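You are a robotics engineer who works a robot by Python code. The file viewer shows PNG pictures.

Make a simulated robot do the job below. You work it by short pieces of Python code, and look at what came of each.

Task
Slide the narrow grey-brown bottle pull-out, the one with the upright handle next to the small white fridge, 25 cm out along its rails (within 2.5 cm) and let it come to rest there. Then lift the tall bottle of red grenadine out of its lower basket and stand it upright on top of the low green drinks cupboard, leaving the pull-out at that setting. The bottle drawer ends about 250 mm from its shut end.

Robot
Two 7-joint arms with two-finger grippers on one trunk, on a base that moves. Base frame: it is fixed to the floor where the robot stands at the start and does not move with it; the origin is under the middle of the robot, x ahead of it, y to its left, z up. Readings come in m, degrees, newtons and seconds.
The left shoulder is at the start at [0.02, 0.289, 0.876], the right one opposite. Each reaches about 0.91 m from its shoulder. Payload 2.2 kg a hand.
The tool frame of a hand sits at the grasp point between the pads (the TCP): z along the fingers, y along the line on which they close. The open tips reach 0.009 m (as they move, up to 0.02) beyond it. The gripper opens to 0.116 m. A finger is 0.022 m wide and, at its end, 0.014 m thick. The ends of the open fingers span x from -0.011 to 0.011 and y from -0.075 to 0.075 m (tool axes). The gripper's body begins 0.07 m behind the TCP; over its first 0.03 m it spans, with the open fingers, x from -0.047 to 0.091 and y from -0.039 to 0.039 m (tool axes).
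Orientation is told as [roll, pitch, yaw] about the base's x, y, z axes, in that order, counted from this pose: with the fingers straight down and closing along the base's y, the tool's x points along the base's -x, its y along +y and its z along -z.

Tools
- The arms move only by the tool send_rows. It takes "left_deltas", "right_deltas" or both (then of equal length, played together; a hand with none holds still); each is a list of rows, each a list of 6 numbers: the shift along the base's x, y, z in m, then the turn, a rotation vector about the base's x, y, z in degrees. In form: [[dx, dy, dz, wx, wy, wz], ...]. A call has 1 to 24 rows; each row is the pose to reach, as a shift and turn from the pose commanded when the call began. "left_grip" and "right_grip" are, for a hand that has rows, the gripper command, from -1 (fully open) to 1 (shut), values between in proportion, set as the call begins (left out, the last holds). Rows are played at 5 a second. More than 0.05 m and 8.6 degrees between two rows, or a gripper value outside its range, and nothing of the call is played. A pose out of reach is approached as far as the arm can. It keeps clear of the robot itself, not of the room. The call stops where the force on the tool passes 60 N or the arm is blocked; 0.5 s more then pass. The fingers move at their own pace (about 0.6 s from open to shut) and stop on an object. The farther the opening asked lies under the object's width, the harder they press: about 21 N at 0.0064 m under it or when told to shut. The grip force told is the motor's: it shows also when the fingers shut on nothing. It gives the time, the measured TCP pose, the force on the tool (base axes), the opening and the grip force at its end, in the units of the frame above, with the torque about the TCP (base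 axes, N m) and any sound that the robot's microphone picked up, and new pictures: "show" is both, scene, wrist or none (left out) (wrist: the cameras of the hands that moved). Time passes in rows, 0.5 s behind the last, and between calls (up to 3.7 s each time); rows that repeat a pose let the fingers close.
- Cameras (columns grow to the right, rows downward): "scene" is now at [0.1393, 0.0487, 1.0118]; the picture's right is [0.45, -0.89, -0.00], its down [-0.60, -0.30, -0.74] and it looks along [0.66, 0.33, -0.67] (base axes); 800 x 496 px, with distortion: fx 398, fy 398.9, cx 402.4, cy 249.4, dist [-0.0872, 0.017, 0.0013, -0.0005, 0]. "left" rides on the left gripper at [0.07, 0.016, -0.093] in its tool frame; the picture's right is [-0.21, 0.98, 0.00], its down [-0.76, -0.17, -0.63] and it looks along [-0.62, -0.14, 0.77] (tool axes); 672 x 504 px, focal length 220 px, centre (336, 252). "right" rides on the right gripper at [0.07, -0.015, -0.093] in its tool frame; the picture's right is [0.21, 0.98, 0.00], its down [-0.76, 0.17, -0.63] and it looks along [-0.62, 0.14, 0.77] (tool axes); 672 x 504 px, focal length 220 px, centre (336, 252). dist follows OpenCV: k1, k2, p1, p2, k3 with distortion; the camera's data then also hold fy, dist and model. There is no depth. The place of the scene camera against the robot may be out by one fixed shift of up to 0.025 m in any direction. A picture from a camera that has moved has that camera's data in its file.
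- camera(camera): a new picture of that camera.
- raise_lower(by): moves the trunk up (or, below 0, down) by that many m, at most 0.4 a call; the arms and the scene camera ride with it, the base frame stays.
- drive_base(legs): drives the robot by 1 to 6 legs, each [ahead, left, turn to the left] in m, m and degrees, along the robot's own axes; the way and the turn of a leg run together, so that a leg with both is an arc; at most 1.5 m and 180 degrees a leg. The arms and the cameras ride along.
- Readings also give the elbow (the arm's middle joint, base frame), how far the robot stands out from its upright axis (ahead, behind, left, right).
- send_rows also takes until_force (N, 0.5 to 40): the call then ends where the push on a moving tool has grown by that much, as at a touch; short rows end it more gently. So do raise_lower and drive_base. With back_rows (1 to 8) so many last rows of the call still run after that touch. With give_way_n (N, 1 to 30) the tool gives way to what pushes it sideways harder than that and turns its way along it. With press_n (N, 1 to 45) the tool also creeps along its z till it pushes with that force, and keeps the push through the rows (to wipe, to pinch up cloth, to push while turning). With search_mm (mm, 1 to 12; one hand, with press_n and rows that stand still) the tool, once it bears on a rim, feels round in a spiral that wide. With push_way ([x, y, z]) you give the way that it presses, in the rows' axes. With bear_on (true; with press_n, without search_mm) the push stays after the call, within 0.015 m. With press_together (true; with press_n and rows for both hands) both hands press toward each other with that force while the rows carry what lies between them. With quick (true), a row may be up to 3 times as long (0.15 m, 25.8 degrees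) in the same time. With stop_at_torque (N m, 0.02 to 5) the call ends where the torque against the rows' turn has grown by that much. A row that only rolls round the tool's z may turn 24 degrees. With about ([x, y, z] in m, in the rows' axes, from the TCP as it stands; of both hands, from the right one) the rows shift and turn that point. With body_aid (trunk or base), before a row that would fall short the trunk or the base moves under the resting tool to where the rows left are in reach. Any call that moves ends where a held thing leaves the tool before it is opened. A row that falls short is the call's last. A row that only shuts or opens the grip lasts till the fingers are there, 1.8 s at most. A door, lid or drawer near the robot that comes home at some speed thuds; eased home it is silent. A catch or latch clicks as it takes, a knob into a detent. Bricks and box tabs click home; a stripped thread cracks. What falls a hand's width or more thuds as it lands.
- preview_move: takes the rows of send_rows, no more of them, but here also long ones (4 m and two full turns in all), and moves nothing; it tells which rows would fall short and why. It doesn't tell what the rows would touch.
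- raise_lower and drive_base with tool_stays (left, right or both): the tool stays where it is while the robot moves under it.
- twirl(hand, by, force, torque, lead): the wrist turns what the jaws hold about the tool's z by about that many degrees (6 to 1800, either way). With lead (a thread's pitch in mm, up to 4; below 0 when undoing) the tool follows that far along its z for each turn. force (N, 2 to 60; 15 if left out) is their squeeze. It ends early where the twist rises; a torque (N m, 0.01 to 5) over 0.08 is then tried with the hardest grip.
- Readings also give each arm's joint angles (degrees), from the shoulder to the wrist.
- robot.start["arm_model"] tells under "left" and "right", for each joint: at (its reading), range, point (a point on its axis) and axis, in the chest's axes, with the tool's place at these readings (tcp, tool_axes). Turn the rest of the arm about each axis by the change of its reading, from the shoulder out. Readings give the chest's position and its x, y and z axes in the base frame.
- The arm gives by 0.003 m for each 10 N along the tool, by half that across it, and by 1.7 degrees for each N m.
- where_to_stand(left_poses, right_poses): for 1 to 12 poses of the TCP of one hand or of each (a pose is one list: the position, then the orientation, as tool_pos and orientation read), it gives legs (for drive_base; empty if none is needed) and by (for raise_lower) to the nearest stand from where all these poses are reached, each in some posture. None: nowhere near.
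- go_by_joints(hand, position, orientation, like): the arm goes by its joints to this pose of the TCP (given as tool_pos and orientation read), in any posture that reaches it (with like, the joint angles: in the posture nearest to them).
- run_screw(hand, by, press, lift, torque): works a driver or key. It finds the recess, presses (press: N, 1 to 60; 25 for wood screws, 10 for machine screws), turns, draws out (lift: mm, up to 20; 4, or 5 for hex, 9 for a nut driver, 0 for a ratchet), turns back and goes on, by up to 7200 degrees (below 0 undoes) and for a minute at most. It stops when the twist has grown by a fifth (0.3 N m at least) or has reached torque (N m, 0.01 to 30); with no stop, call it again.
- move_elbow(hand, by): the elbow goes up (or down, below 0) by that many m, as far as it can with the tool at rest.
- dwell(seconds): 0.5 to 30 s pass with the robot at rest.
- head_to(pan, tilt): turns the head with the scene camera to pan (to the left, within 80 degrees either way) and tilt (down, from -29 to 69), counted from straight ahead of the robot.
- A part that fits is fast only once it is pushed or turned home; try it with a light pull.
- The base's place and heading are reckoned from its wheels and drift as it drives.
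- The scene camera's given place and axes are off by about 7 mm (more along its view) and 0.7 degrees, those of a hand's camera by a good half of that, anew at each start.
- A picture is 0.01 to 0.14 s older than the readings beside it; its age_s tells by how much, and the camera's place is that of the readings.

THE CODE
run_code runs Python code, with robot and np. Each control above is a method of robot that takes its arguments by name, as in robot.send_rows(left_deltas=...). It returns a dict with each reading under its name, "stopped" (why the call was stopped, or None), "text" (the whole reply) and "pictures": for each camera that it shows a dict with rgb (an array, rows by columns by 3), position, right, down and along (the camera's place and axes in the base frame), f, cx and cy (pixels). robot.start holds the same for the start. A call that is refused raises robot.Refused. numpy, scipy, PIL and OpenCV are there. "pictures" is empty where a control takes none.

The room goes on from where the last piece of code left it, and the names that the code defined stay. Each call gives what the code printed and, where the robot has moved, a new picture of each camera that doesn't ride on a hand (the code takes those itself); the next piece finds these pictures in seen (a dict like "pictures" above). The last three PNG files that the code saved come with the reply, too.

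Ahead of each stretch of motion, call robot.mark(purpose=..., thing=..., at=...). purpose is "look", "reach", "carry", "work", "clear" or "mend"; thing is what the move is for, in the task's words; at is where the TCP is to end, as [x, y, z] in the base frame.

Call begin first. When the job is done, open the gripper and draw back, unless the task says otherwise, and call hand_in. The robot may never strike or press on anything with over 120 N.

Request:
begin()

```text
The code runs in /workdir/runs/start0.
time_s: 0.0
left_tool_pos: [0.3334, 0.2205, 0.5084]
left_orientation: [0.0, 0.1, 0.0]
left_contact_force: [0.8, 0.4, -0.1]
left_moment: [-0.01, 0.01, 0.0]
left_opening: 0.1145
left_gripper_force: 0.1
left_joint angles: [124.9, -8.3, 7.9, 129.8, 18.7, 5.8, -7.4]
left_elbow: [0.3303, 0.2319, 1.0574]
right_tool_pos: [0.4778, -0.1756, 0.4997]
right_orientation: [0.1, 0.2, 0.0]
right_contact_force: [-0.8, 0.4, -0.1]
right_moment: [-0.06, 0.0, -0.01]
right_opening: 0.1144
right_gripper_force: 0.1
right_joint angles: [117.8, -5.2, 12.9, 100.5, -28.0, -19.5, 37.3]
right_elbow: [0.3526, -0.2476, 1.0183]
trunk travel left (down, up): [-0.019, 0.471]
robot x, y, heading: [0.0023, 0.003, -0.0]
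stands out: [0.535, 0.312, 0.354, 0.351]
chest position: [0.0038, -0.0002, 0.8743]
chest axes: [[1.0, 0.0, -0.0043], [0.0, 1.0, -0.0001], [0.0043, 0.0001, 1.0]]
head pan, tilt: [26.7, 42.0]
at 0 s; pictures: scene
```

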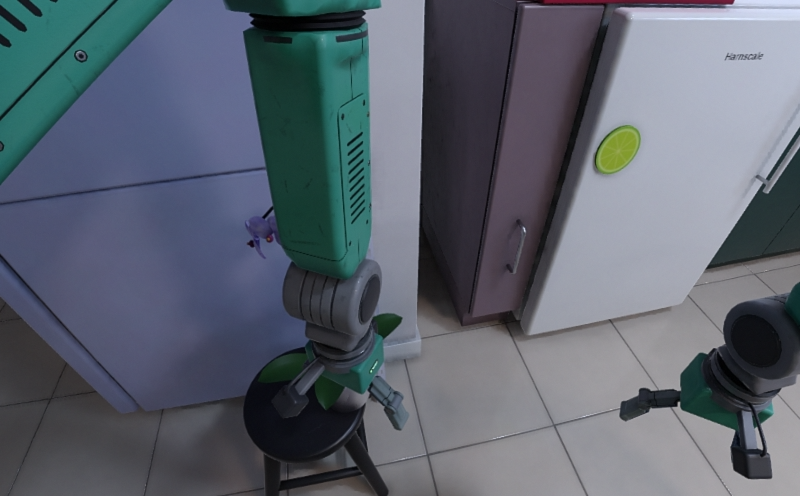

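```python
import numpy as np, cv2
from PIL import Image
print(robot.start.keys())
print(robot.start['arm_model'])
def save(p,name,scale=1.0):
    im=Image.fromarray(p['rgb'])
    if scale!=1: im=im.resize((int(im.width*scale),int(im.height*scale)),Image.LANCZOS)
    im.save(name)
P0={}
for c in ['scene','left','right']:
    r=robot.camera(camera=c)
    p=r['pictures'][c]; P0[c]=p
    print(c,{k:v for k,v in p.items() if k!='rgb'})
    save(p,c+'0.png',2 if c=='scene' else 1.5)
```

```text
dict_keys(['stopped', 'text', 'time_s', 'left_tool_pos', 'left_orientation', 'left_contact_force', 'left_moment', 'left_opening', 'left_gripper_force', 'left_joint angles', 'left_elbow', 'right_tool_pos', 'right_orientation', 'right_contact_force', 'right_moment', 'right_opening', 'right_gripper_force', 'right_joint angles', 'right_elbow', 'trunk travel left (down, up)', 'robot x, y, heading', 'stands out', 'chest position', 'chest axes', 'head pan, tilt', 'pictures', 'arm_model'])
{'left': {'at': [124.89, -8.29, 7.93, 129.75, 18.74, 5.75, -7.36], 'range': [[-66.0, 170.0], [-23.0, 147.0], [-147.0, 147.0], [2.0, 144.0], [-164.0, 164.0], [-115.0, 115.0], [-172.0, 172.0]], 'point': [[0.0163, 0.2155, 0.0011], [0.0163, 0.2885, 0.0011], [0.1046, 0.2727, 0.0633], [0.3282, 0.2317, 0.1827], [0.3488, 0.2241, 0.0729], [0.3278, 0.2213, -0.1546], [0.3282, 0.2213, -0.2096]], 'axis': [[0.0, -1.0, -0.0001], [-0.5755, -0.0001, 0.8178], [-0.8093, 0.1442, -0.5694], [0.1961, 0.9801, -0.0305], [0.0918, 0.0126, 0.9957], [0.128, -0.9918, 0.0008], [-0.0076, -0.0002, 1.0]], 'slides': [False, False, False, False, False, False, False], 'tcp': [0.3294, 0.2213, -0.3622], 'tool_axes': [[-1.0, 0.0002, -0.0076], [0.0002, 1.0, 0.0002], [0.0076, 0.0002, -1.0]]}, 'right': {'at': [117.78, -5.22, 12.91, 100.47, -28.01, -19.52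, 37.26], 'range': [[-66.0, 170.0], [-23.0, 147.0], [-147.0, 147.0], [2.0, 144.0], [-164.0, 164.0], [-115.0, 115.0], [-172.0, 172.0]], 'point': [[0.0163, -0.2157, 0.0011], [0.0163, -0.2887, 0.0011], [0.1123, -0.2788, 0.0522], [0.35, -0.2486, 0.1442], [0.4089, -0.2228, 0.0525], [0.4713, -0.1766, -0.1624], [0.4717, -0.1766, -0.2174]], 'axis': [[0.0, -1.0, -0.0001], [0.4699, 0.0001, -0.8827], [0.8791, 0.0909, 0.4679], [-0.1833, 0.9707, 0.1557], [0.273, 0.2024, -0.9405], [0.6054, -0.7959, 0.0044], [0.0075, 0.0001, -1.0]], 'slides': [False, False, False, False, False, False, False], 'tcp': [0.4728, -0.1765, -0.37], 'tool_axes': [[-1.0, 0.0001, -0.0075], [0.0001, 1.0, 0.0002], [0.0075, 0.0001, -1.0]]}}
scene {'position': array([0.1393, 0.0487, 1.0118]), 'right': array([ 0.449 , -0.8935, -0.0018]), 'down': array([-0.6016, -0.3008, -0.74  ]), 'along': array([ 0.6607,  0.3333, -0.6726]), 'f': 398.0, 'cx': 402.4, 'cy': 249.4, 'fy': 398.9, 'dist': array([-0.0872,  0.017 ,  0.0013, -0.0005,  0.    ]), 'model': 'radial', 'age_s': 0.04}
left {'position': array([0.2638, 0.2381, 0.6013]), 'right': array([ 0.2143,  0.9768, -0.0013]), 'down': array([ 0.7584, -0.1655,  0.6305]), 'along': array([ 0.6156, -0.1361, -0.7762]), 'f': 220.4, 'cx': 336.0, 'cy': 252.0, 'age_s': 0.027}
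right {'position': array([ 0.4068, -0.1916,  0.5937]), 'right': array([-2.147e-01,  9.767e-01,  3.000e-04]), 'down': array([0.7577, 0.1663, 0.6311]), 'along': array([ 0.6163,  0.1357, -0.7757]), 'f': 220.4, 'cx': 336.0, 'cy': 252.0, 'age_s': 0.04}
at 0 s; pictures: scene0.png, left0.png, right0.png
```

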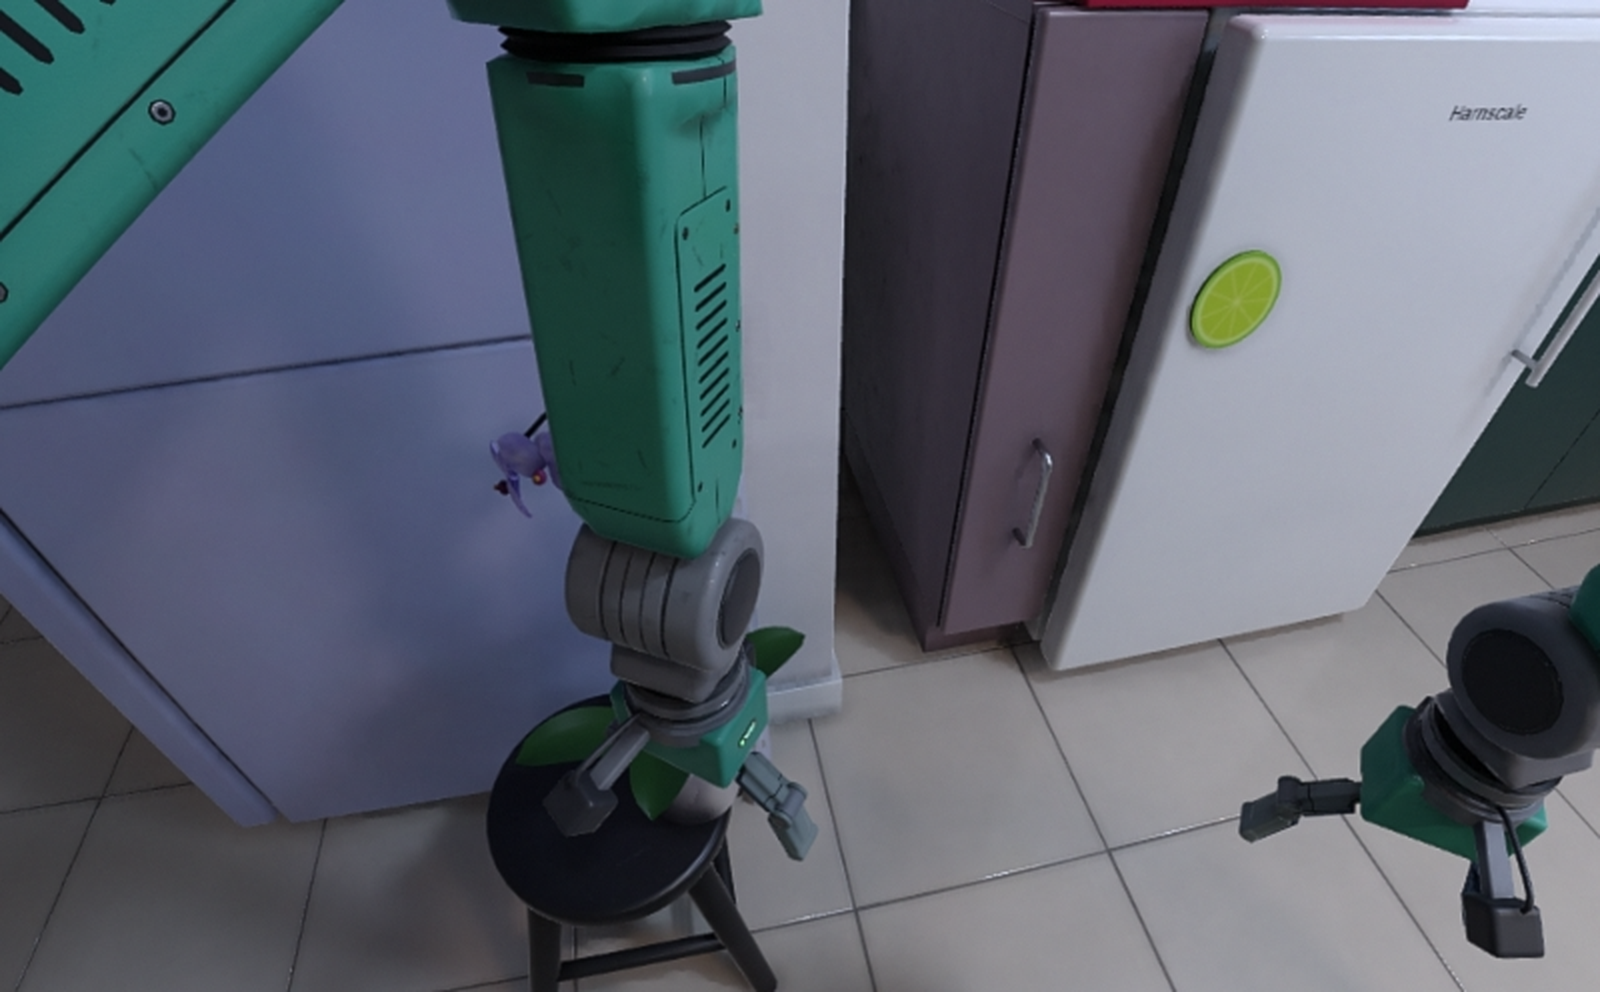

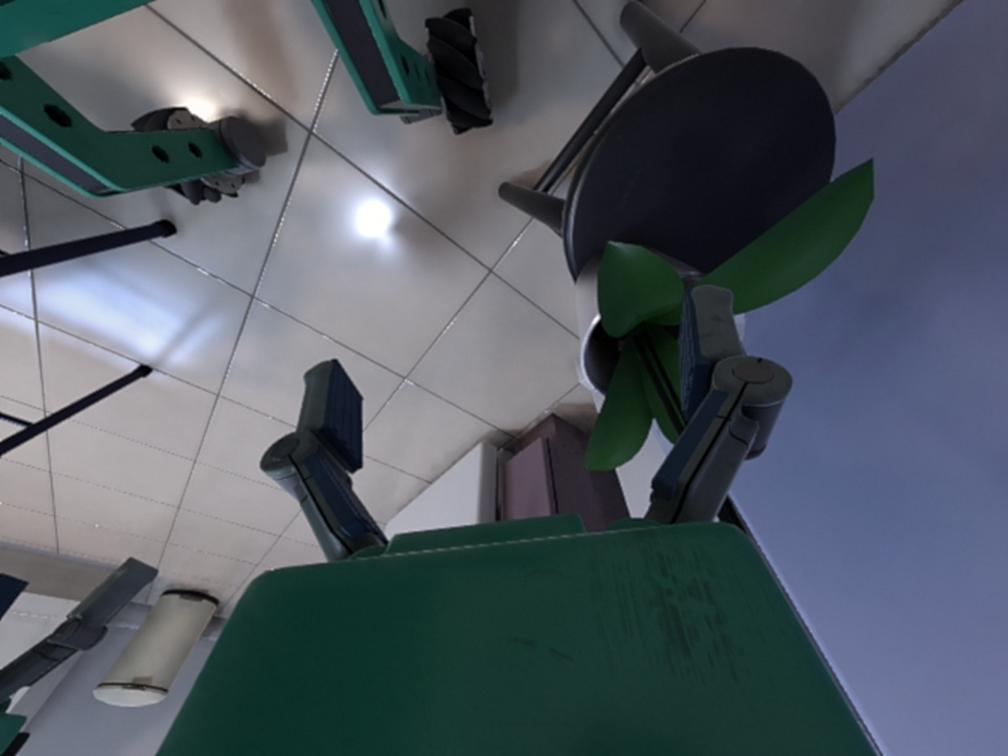

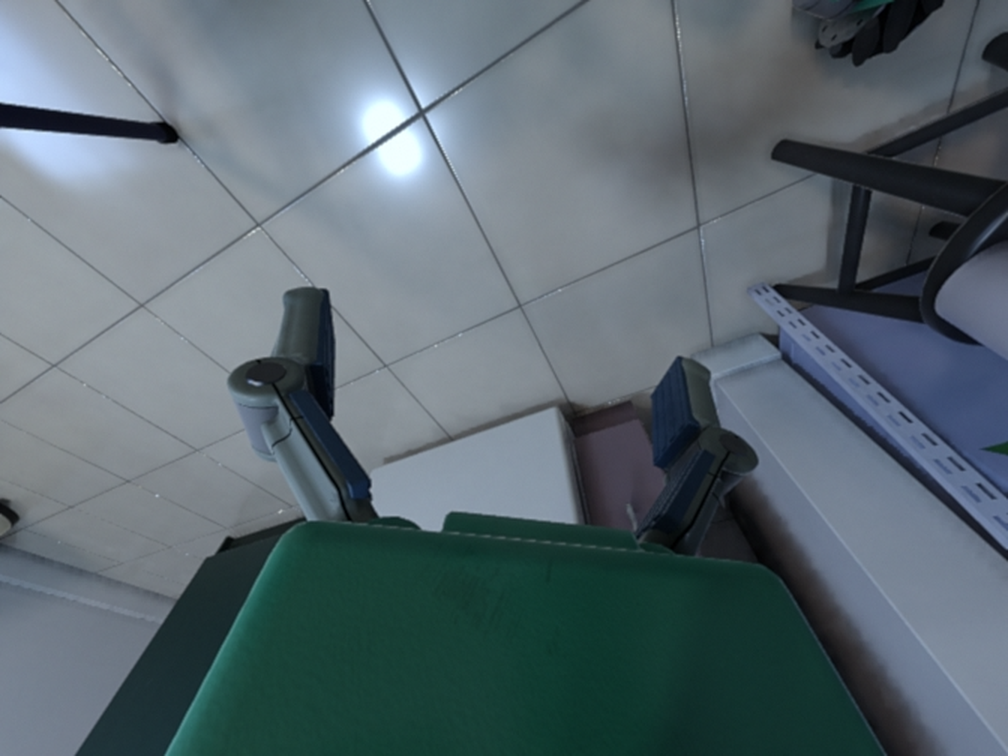

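```python
def ray(p,u,v):
    K=np.array([[p['f'],0,p['cx']],[0,p.get('fy',p['f']),p['cy']],[0,0,1]])
    d=np.array(p['dist']) if 'dist' in p else np.zeros(5)
    x,y=cv2.undistortPointsIter(np.array([[[u,v]]],float),K,d,None,None,(3,100,1e-9))[0,0]
    r=x*np.array(p['right'])+y*np.array(p['down'])+np.array(p['along'])
    return np.array(p['position']),r/np.linalg.norm(r)
def onz(p,u,v,z=0):
    o,r=ray(p,u,v); return o+r*(z-o[2])/r[2]
def onplane(p,u,v,pt,n):
    o,r=ray(p,u,v); n=np.array(n,float); return o+r*((np.array(pt)-o)@n)/(r@n)
def proj(p,X):
    X=np.atleast_2d(X)-np.array(p['position'])
    c=np.stack([X@np.array(p['right']),X@np.array(p['down']),X@np.array(p['along'])],1)
    K=np.array([[p['f'],0,p['cx']],[0,p.get('fy',p['f']),p['cy']],[0,0,1]])
    d=np.array(p['dist']) if 'dist' in p else np.zeros(5)
    return cv2.projectPoints(c,np.zeros(3),np.zeros(3),K,d)[0][:,0]
def tri(*obs):
    A=np.zeros((3,3));b=np.zeros(3);rs=[]
    for p,u,v in obs:
        o,r=ray(p,u,v);M=np.eye(3)-np.outer(r,r);A+=M;b+=M@o;rs.append((o,M))
    X=np.linalg.solve(A,b)
    return X,[float(np.linalg.norm(M@(X-o))) for o,M in rs]
np.set_printoptions(precision=4,suppress=True)
s=P0['scene']
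for n,(u,v) in dict(plinthL=(462,325),plinthR=(512,321),fridgeL=(528,335),fridgeR=(681,304),wallcorner=(421,358),tile1=(553,425),tile2=(428,454),tile3=(508,326),tile4=(611,321),green1=(706,269),green2=(799,251),stoolleg=(384,494),bigL=(145,411),bigL2=(122,413),tile5=(690,297)).items():
    print(n,onz(s,u,v))
robot.mark(purpose='look',thing='low green drinks cupboard',at=robot.start['right_tool_pos'])
r=robot.head_to(pan=-15,tilt=25)
P1=r['pictures']['scene']; save(P1,'s1.png',2)
print(r['text'])
```

```text
plinthL [0.9025 0.2247 0.    ]
plinthR [0.9876 0.0869 0.    ]
fridgeL [0.9567 0.0274 0.    ]
fridgeR [ 1.3128 -0.4236  0.    ]
wallcorner [0.7371 0.2902 0.    ]
tile1 [ 0.7047 -0.1027  0.    ]
tile2 [0.4972 0.1602 0.    ]
tile3 [0.9628 0.093  0.    ]
tile4 [ 1.1288 -0.2053  0.    ]
green1 [ 1.548  -0.5197  0.    ]
green2 [ 1.8528 -0.9023  0.    ]
stoolleg [0.3693 0.2134 0.    ]
bigL [0.2429 0.8823 0.    ]
bigL2 [0.2074 0.9347 0.    ]
tile5 [ 1.3628 -0.4547  0.    ]
time_s: 1.5
left_tool_pos: [0.3331, 0.2201, 0.508]
left_orientation: [0.0, 0.1, 0.0]
left_contact_force: [0.7, 0.3, -0.3]
left_moment: [0.0, -0.02, 0.02]
left_opening: 0.1145
left_gripper_force: 0.1
left_joint angles: [124.8, -8.3, 8.0, 129.7, 18.8, 5.7, -7.3]
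left_elbow: [0.3325, 0.231, 1.0572]
right_tool_pos: [0.4781, -0.176, 0.4998]
right_orientation: [0.1, 0.2, 0.0]
right_contact_force: [-0.9, -0.3, -0.7]
right_moment: [0.01, 0.02, 0.02]
right_opening: 0.1144
right_gripper_force: 0.1
right_joint angles: [117.7, -5.1, 12.9, 100.4, -28.0, -19.7, 37.2]
right_elbow: [0.3526, -0.2476, 1.0183]
trunk travel left (down, up): [-0.019, 0.471]
robot x, y, heading: [0.0023, 0.003, -0.0]
stands out: [0.536, 0.312, 0.354, 0.351]
chest position: [0.0038, -0.0002, 0.8743]
chest axes: [[1.0, 0.0, -0.0043], [0.0, 1.0, -0.0001], [0.0043, 0.0001, 1.0]]
head pan, tilt: [-14.9, 25.0]
at 1 s; pictures: scene, s1.png
```

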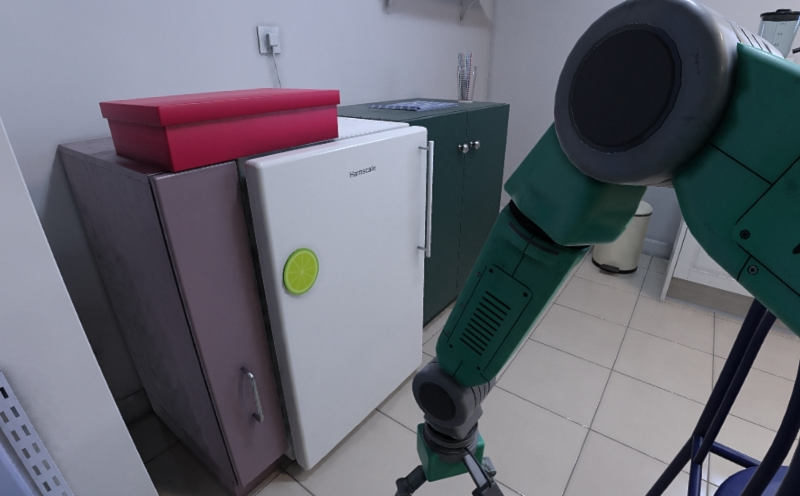

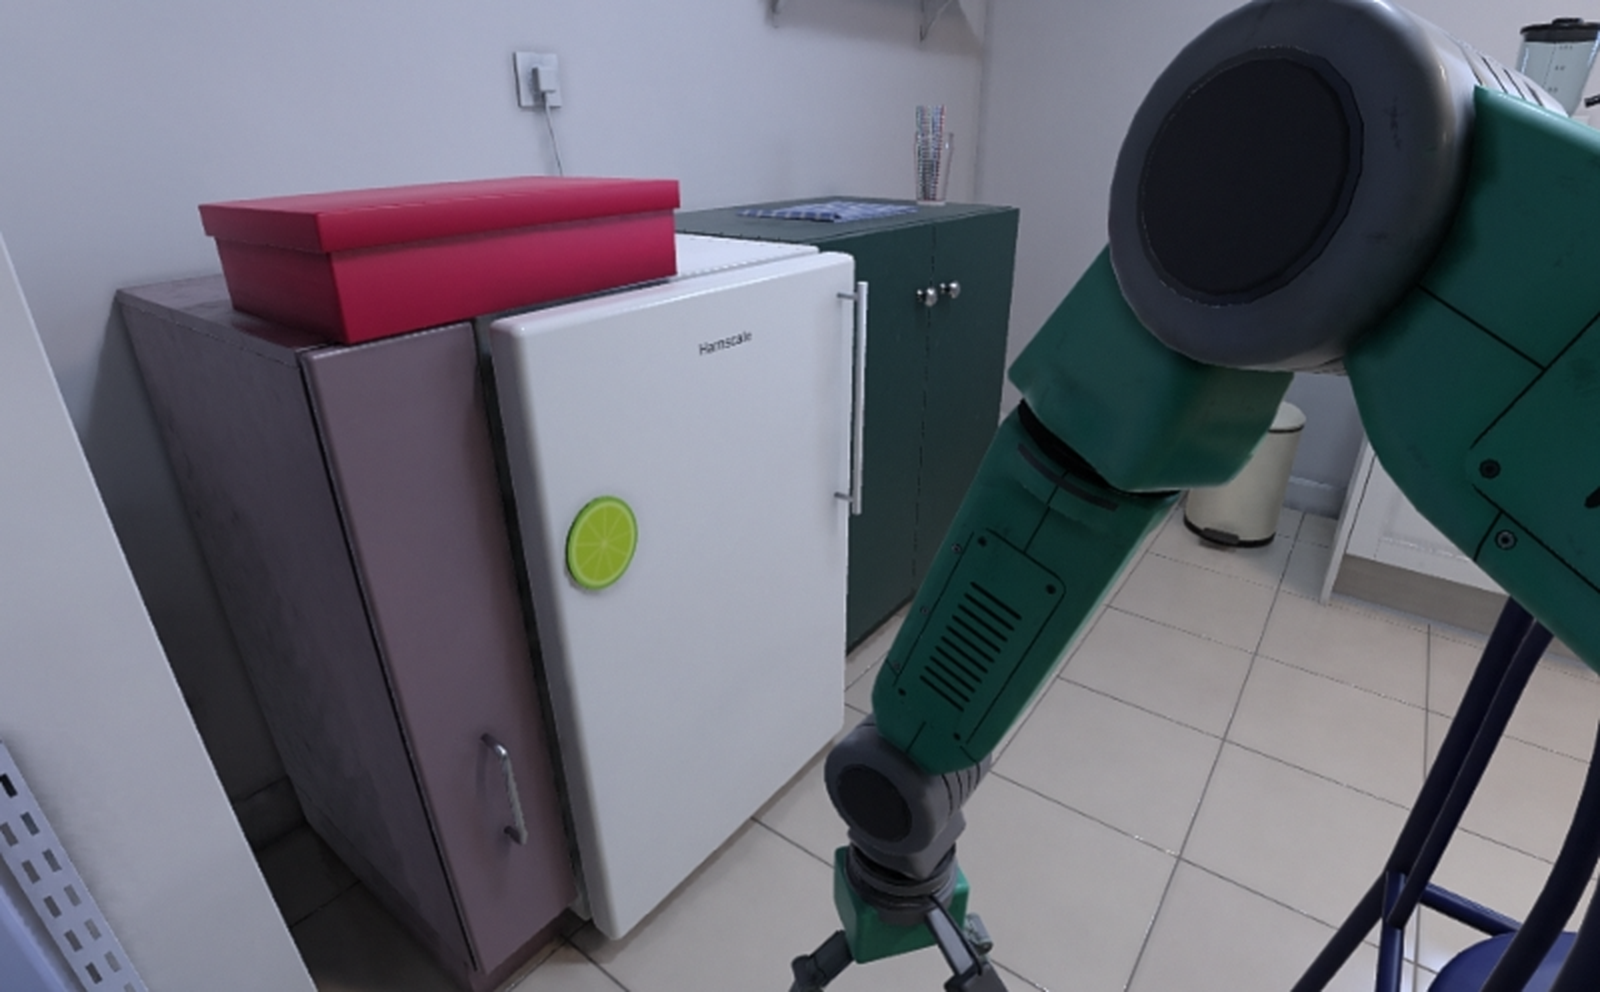

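```python
print({k:v for k,v in P1.items() if k!='rgb'})
def crop(p,box,name,sc=4,grid=20,gamma=1.0):
    x0,y0,x1,y1=box
    a=p['rgb'][y0:y1,x0:x1]
    if gamma!=1: a=(255*(a/255.)**gamma).astype(np.uint8)
    a=cv2.resize(a,None,fx=sc,fy=sc,interpolation=cv2.INTER_CUBIC).copy()
    if grid:
        for x in range((x0//grid+1)*grid,x1,grid):
            X=int((x-x0+.5)*sc); cv2.line(a,(X,0),(X,8),(255,255,0),1); cv2.putText(a,str(x),(X-12,20),0,0.4,(255,255,0),1)
            for y in range((y0//grid+1)*grid,y1,grid):
                cv2.circle(a,(X,int((y-y0+.5)*sc)),1,(255,255,0),-1)
        for y in range((y0//grid+1)*grid,y1,grid):
            Y=int((y-y0+.5)*sc); cv2.line(a,(0,Y),(8,Y),(255,255,0),1); cv2.putText(a,str(y),(10,Y+4),0,0.4,(255,255,0),1)
    Image.fromarray(a).save(name)
def setroom(deg):
    global TH,A,B,Z,RM
    TH=deg; t=np.radians(deg); A=np.array([np.cos(t),np.sin(t),0]);B=np.array([-np.sin(t),np.cos(t),0]);Z=np.array([0,0,1.]);RM=np.array([A,B,Z])
setroom(38)
def R_(X): return RM@np.array(X)
def W_(a,b,z): return RM.T@np.array([a,b,z])
def topview(ps,z=0,ar=(-1.2,1.6),br=(-2.6,1.0),res=0.003):
    aa=np.arange(ar[1],ar[0],-res);bb=np.arange(br[1],br[0],-res)
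    Bm,Am=np.meshgrid(bb,aa)
    X=Am[...,None]*A+Bm[...,None]*B+z*Z
    out=np.zeros(Am.shape+(3,),np.uint8)
    for p in ps:
        D=X-p['position'];d=D@p['along'];x=D@p['right']/d;y=D@p['down']/d
        r2=x*x+y*y
        if 'dist' in p:
            k1,k2,p1,p2,k3=p['dist'];f=1+k1*r2+k2*r2*r2
            x,y=x*f+2*p1*x*y+p2*(r2+2*x*x),y*f+p1*(r2+2*y*y)+2*p2*x*y
        u=(x*p['f']+p['cx']).astype(np.float32);v=(y*p.get('fy',p['f'])+p['cy']).astype(np.float32)
        h,w=p['rgb'].shape[:2];m=(d>0.05)&(u>0)&(u<w-1)&(v>0)&(v<h-1)
        im=cv2.remap(p['rgb'],u,v,cv2.INTER_LINEAR);out[m]=im[m]
    for a in np.arange(np.ceil(ar[0]*5)/5,ar[1],0.2):
        Y=int((ar[1]-a)/res);cv2.putText(out,'%.1f'%a,(0,Y),0,0.4,(255,255,0),1)
        for b in np.arange(np.ceil(br[0]*5)/5,br[1],0.2):
            Xp=int((br[1]-b)/res);cv2.circle(out,(Xp,Y),1,(255,255,0),-1);cv2.putText(out,'%.1f'%b,(Xp-10,12),0,0.4,(255,255,0),1)
    return out
Image.fromarray(topview([P0['left'],P1,P0['scene']])).save('top.png')
crop(P0['scene'],(420,180,600,350),'c1.png',6,gamma=0.7)
crop(P1,(40,70,360,250),'c2.png',4,gamma=0.8)
```

```text
{'position': array([ 0.1609, -0.0314,  1.0463]), 'right': array([-0.2573, -0.9663,  0.0012]), 'down': array([-0.4116,  0.1085, -0.9049]), 'along': array([ 0.8743, -0.2333, -0.4257]), 'f': 398.0, 'cx': 402.4, 'cy': 249.4, 'fy': 398.9, 'dist': array([-0.0872,  0.017 ,  0.0013, -0.0005,  0.    ]), 'model': 'radial', 'age_s': 0.019}
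at 1 s; pictures: top.png, c1.png, c2.png
```

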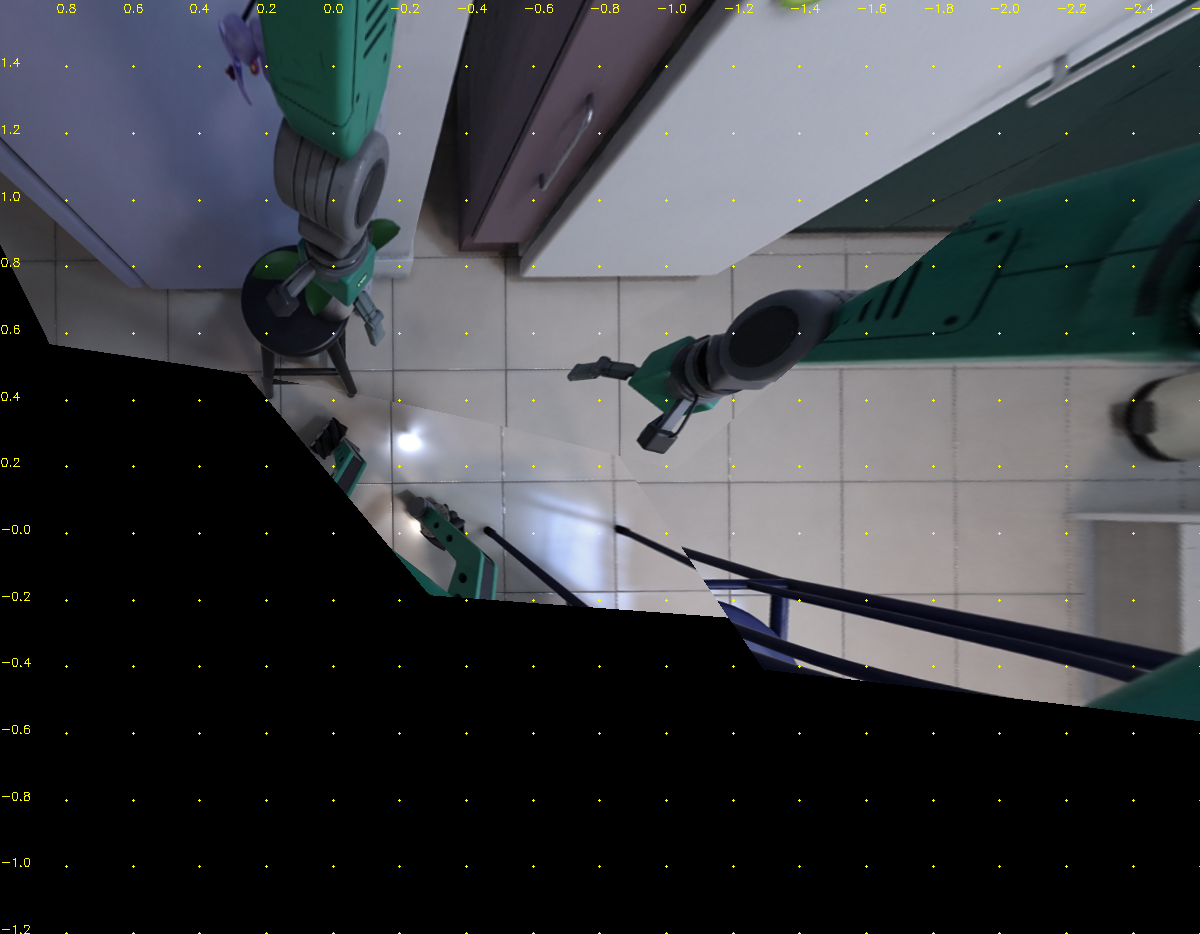

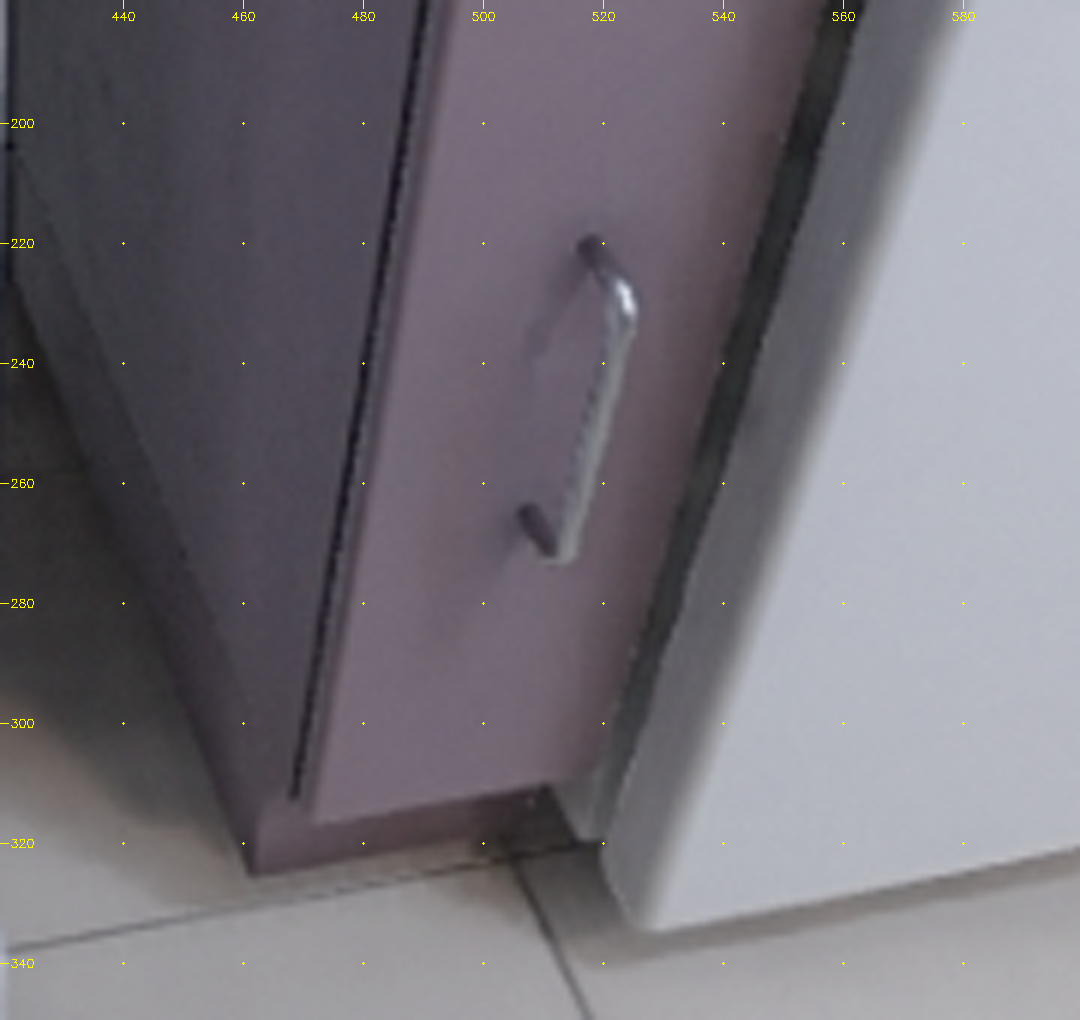

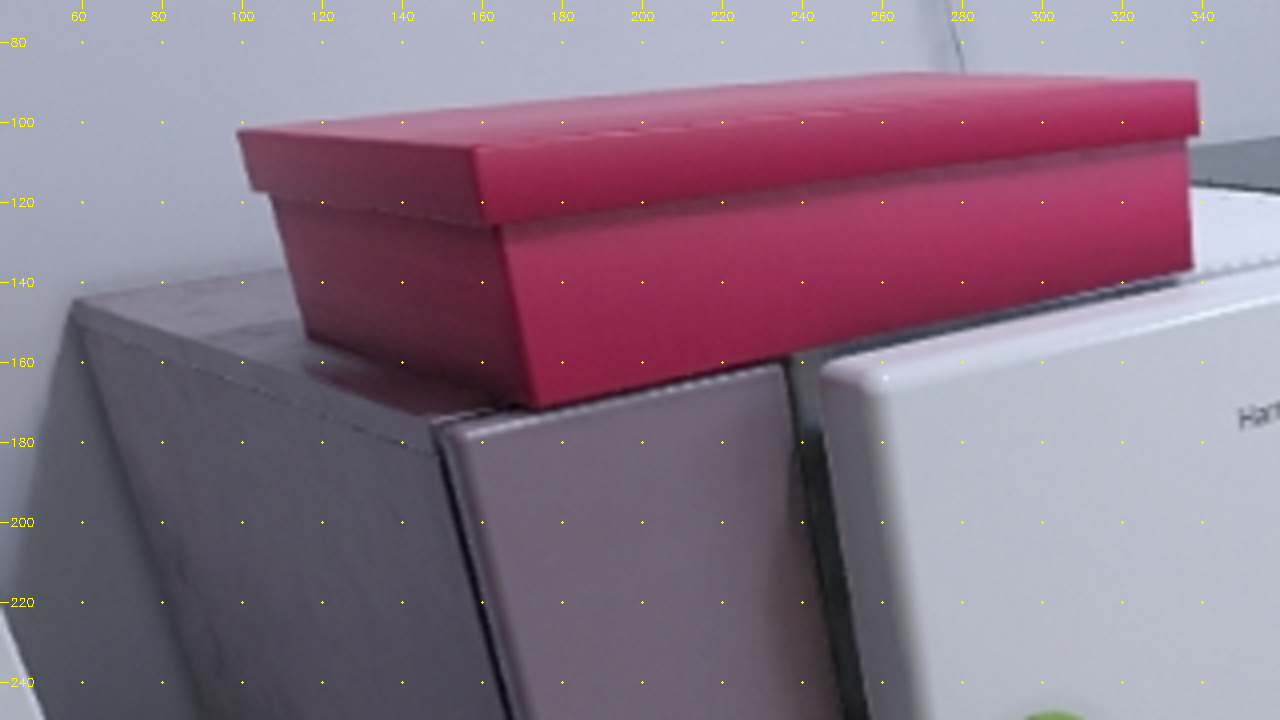

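```python
robot.mark(purpose='look',thing='way to the low green drinks cupboard',at=robot.start['right_tool_pos'])
r=robot.head_to(pan=-78,tilt=42)
P2=r['pictures']['scene']; save(P2,'s2.png',2)
Image.fromarray(topview([P0['left'],P1,P0['scene'],P2],ar=(-1.8,1.2))).save('top.png')
```

```text
at 3 s; pictures: scene, s2.png, top.png
```

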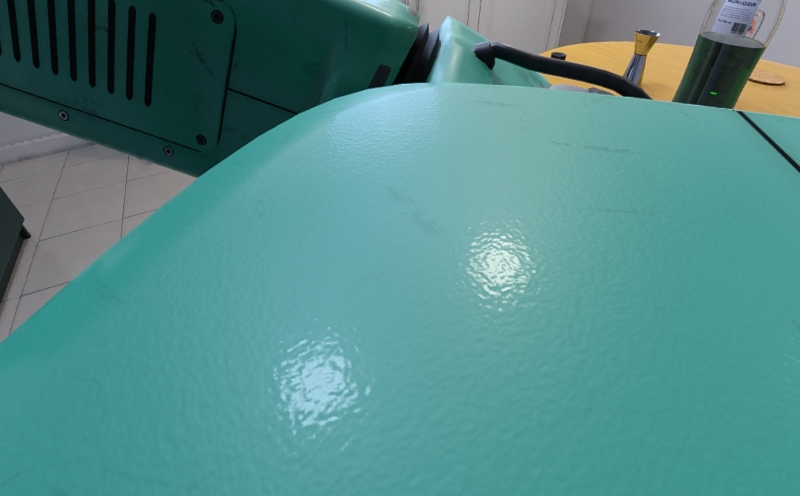

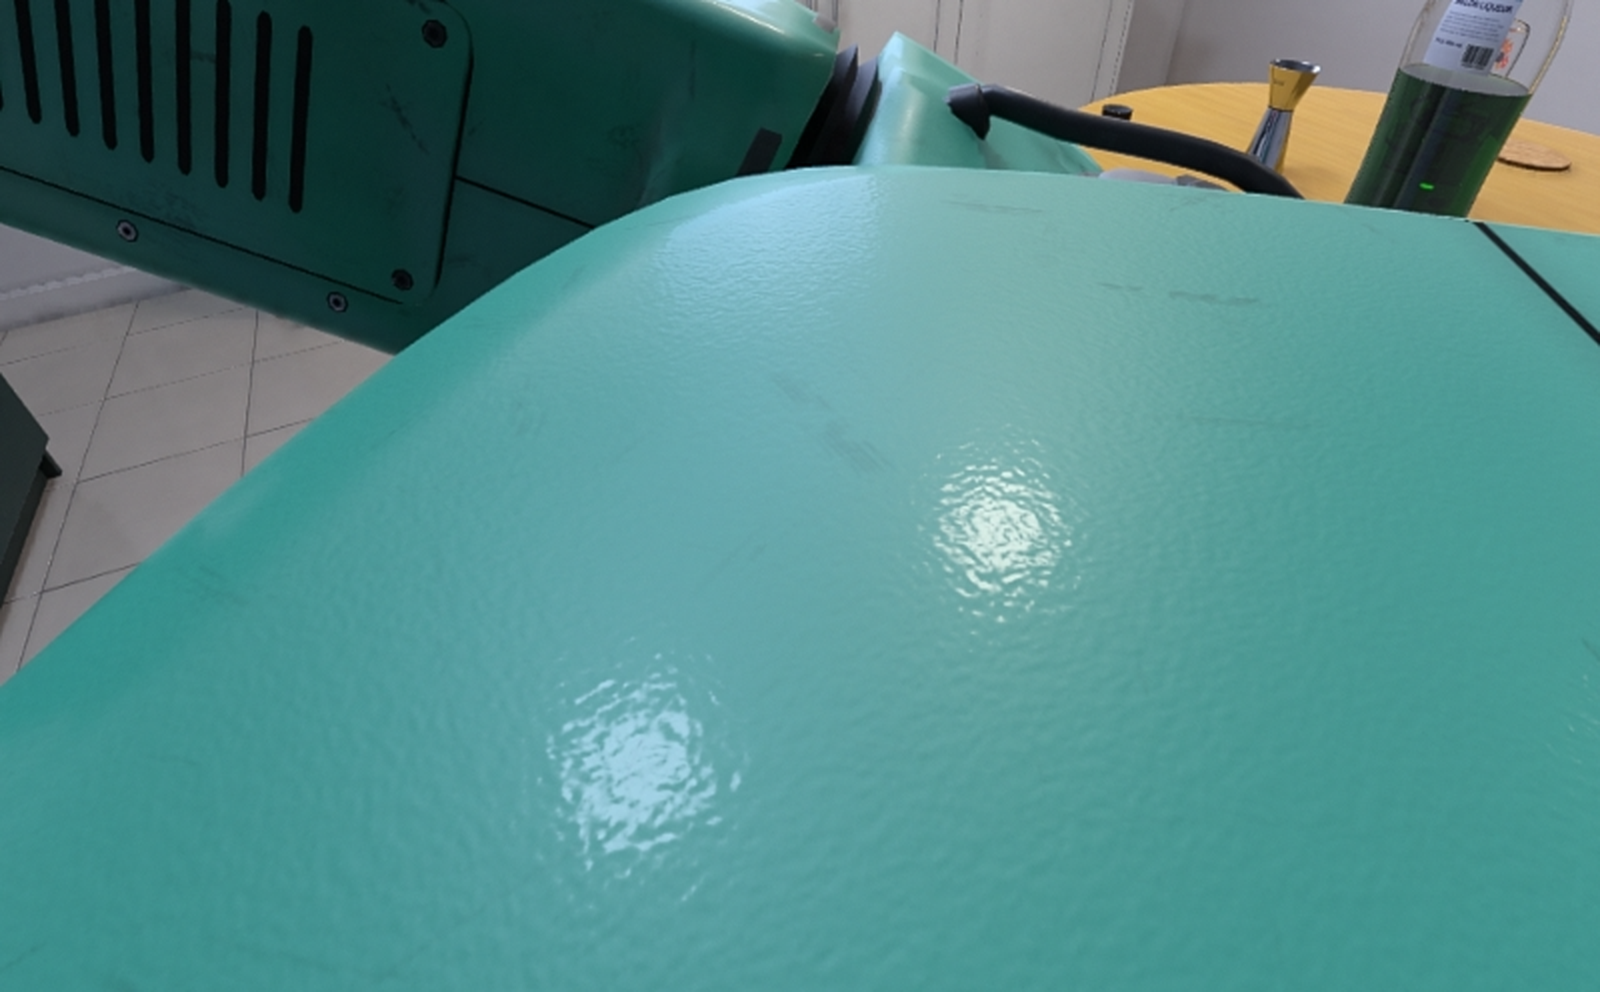

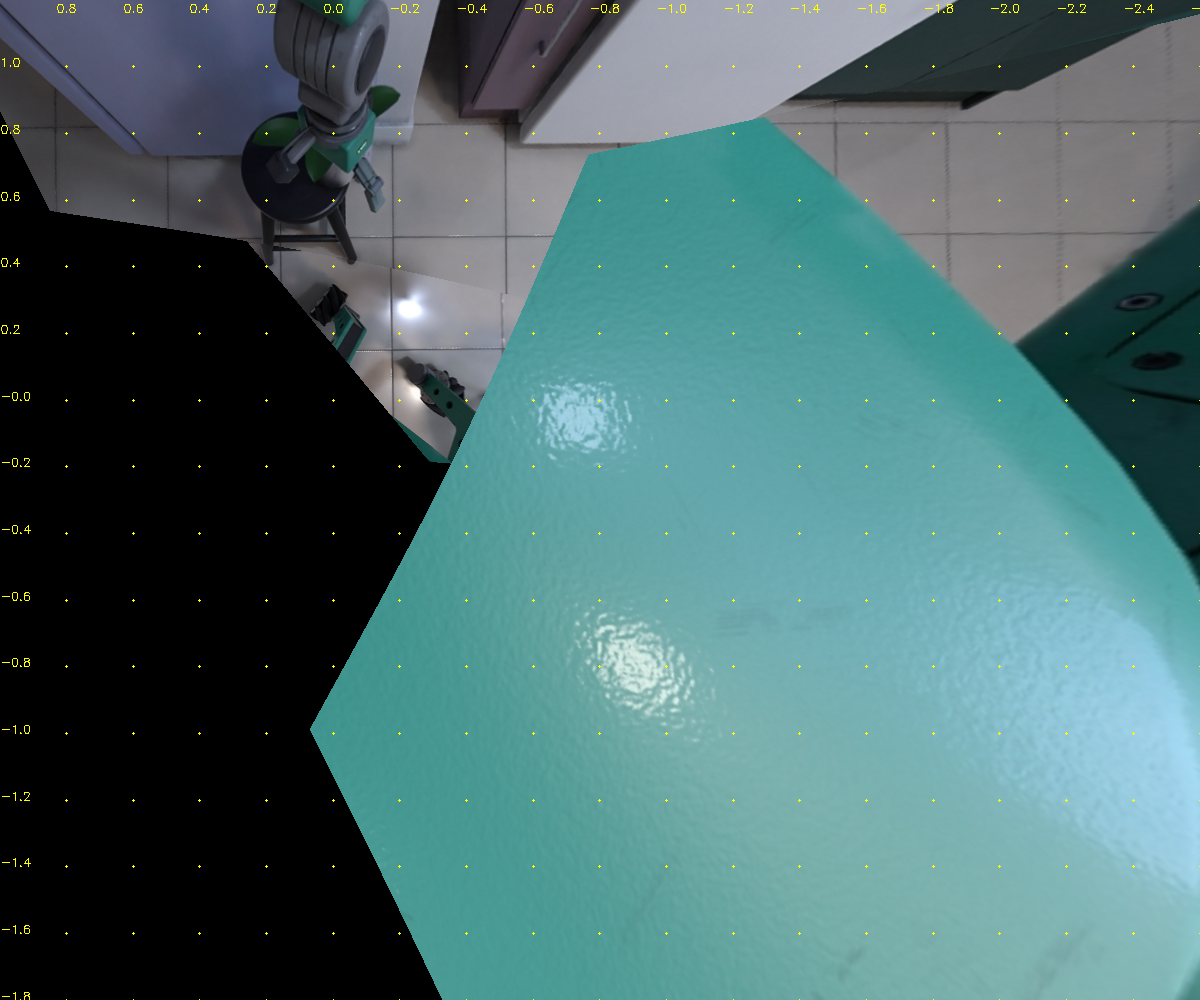

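```python
crop(P0['left'],(0,0,360,310),'c1.png',4,gamma=0.6)
crop(P0['right'],(440,0,672,380),'c2.png',4,gamma=0.6)
crop(P1,(600,260,800,496),'c3.png',5,gamma=0.6)
for (u,v) in [(541,53),(575,44),(620,41),(680,46),(770,61),(799,67)]:
    print('table',R_(onz(P2,u,v,0.75)))
```

```text
table [-0.7379 -0.8644  0.75  ]
table [-0.8833 -0.8994  0.75  ]
table [-1.0367 -0.8849  0.75  ]
table [-1.1768 -0.7984  0.75  ]
table [-1.3147 -0.6281  0.75  ]
table [-1.3441 -0.5709  0.75  ]
at 3 s; pictures: c1.png, c2.png, c3.png
```

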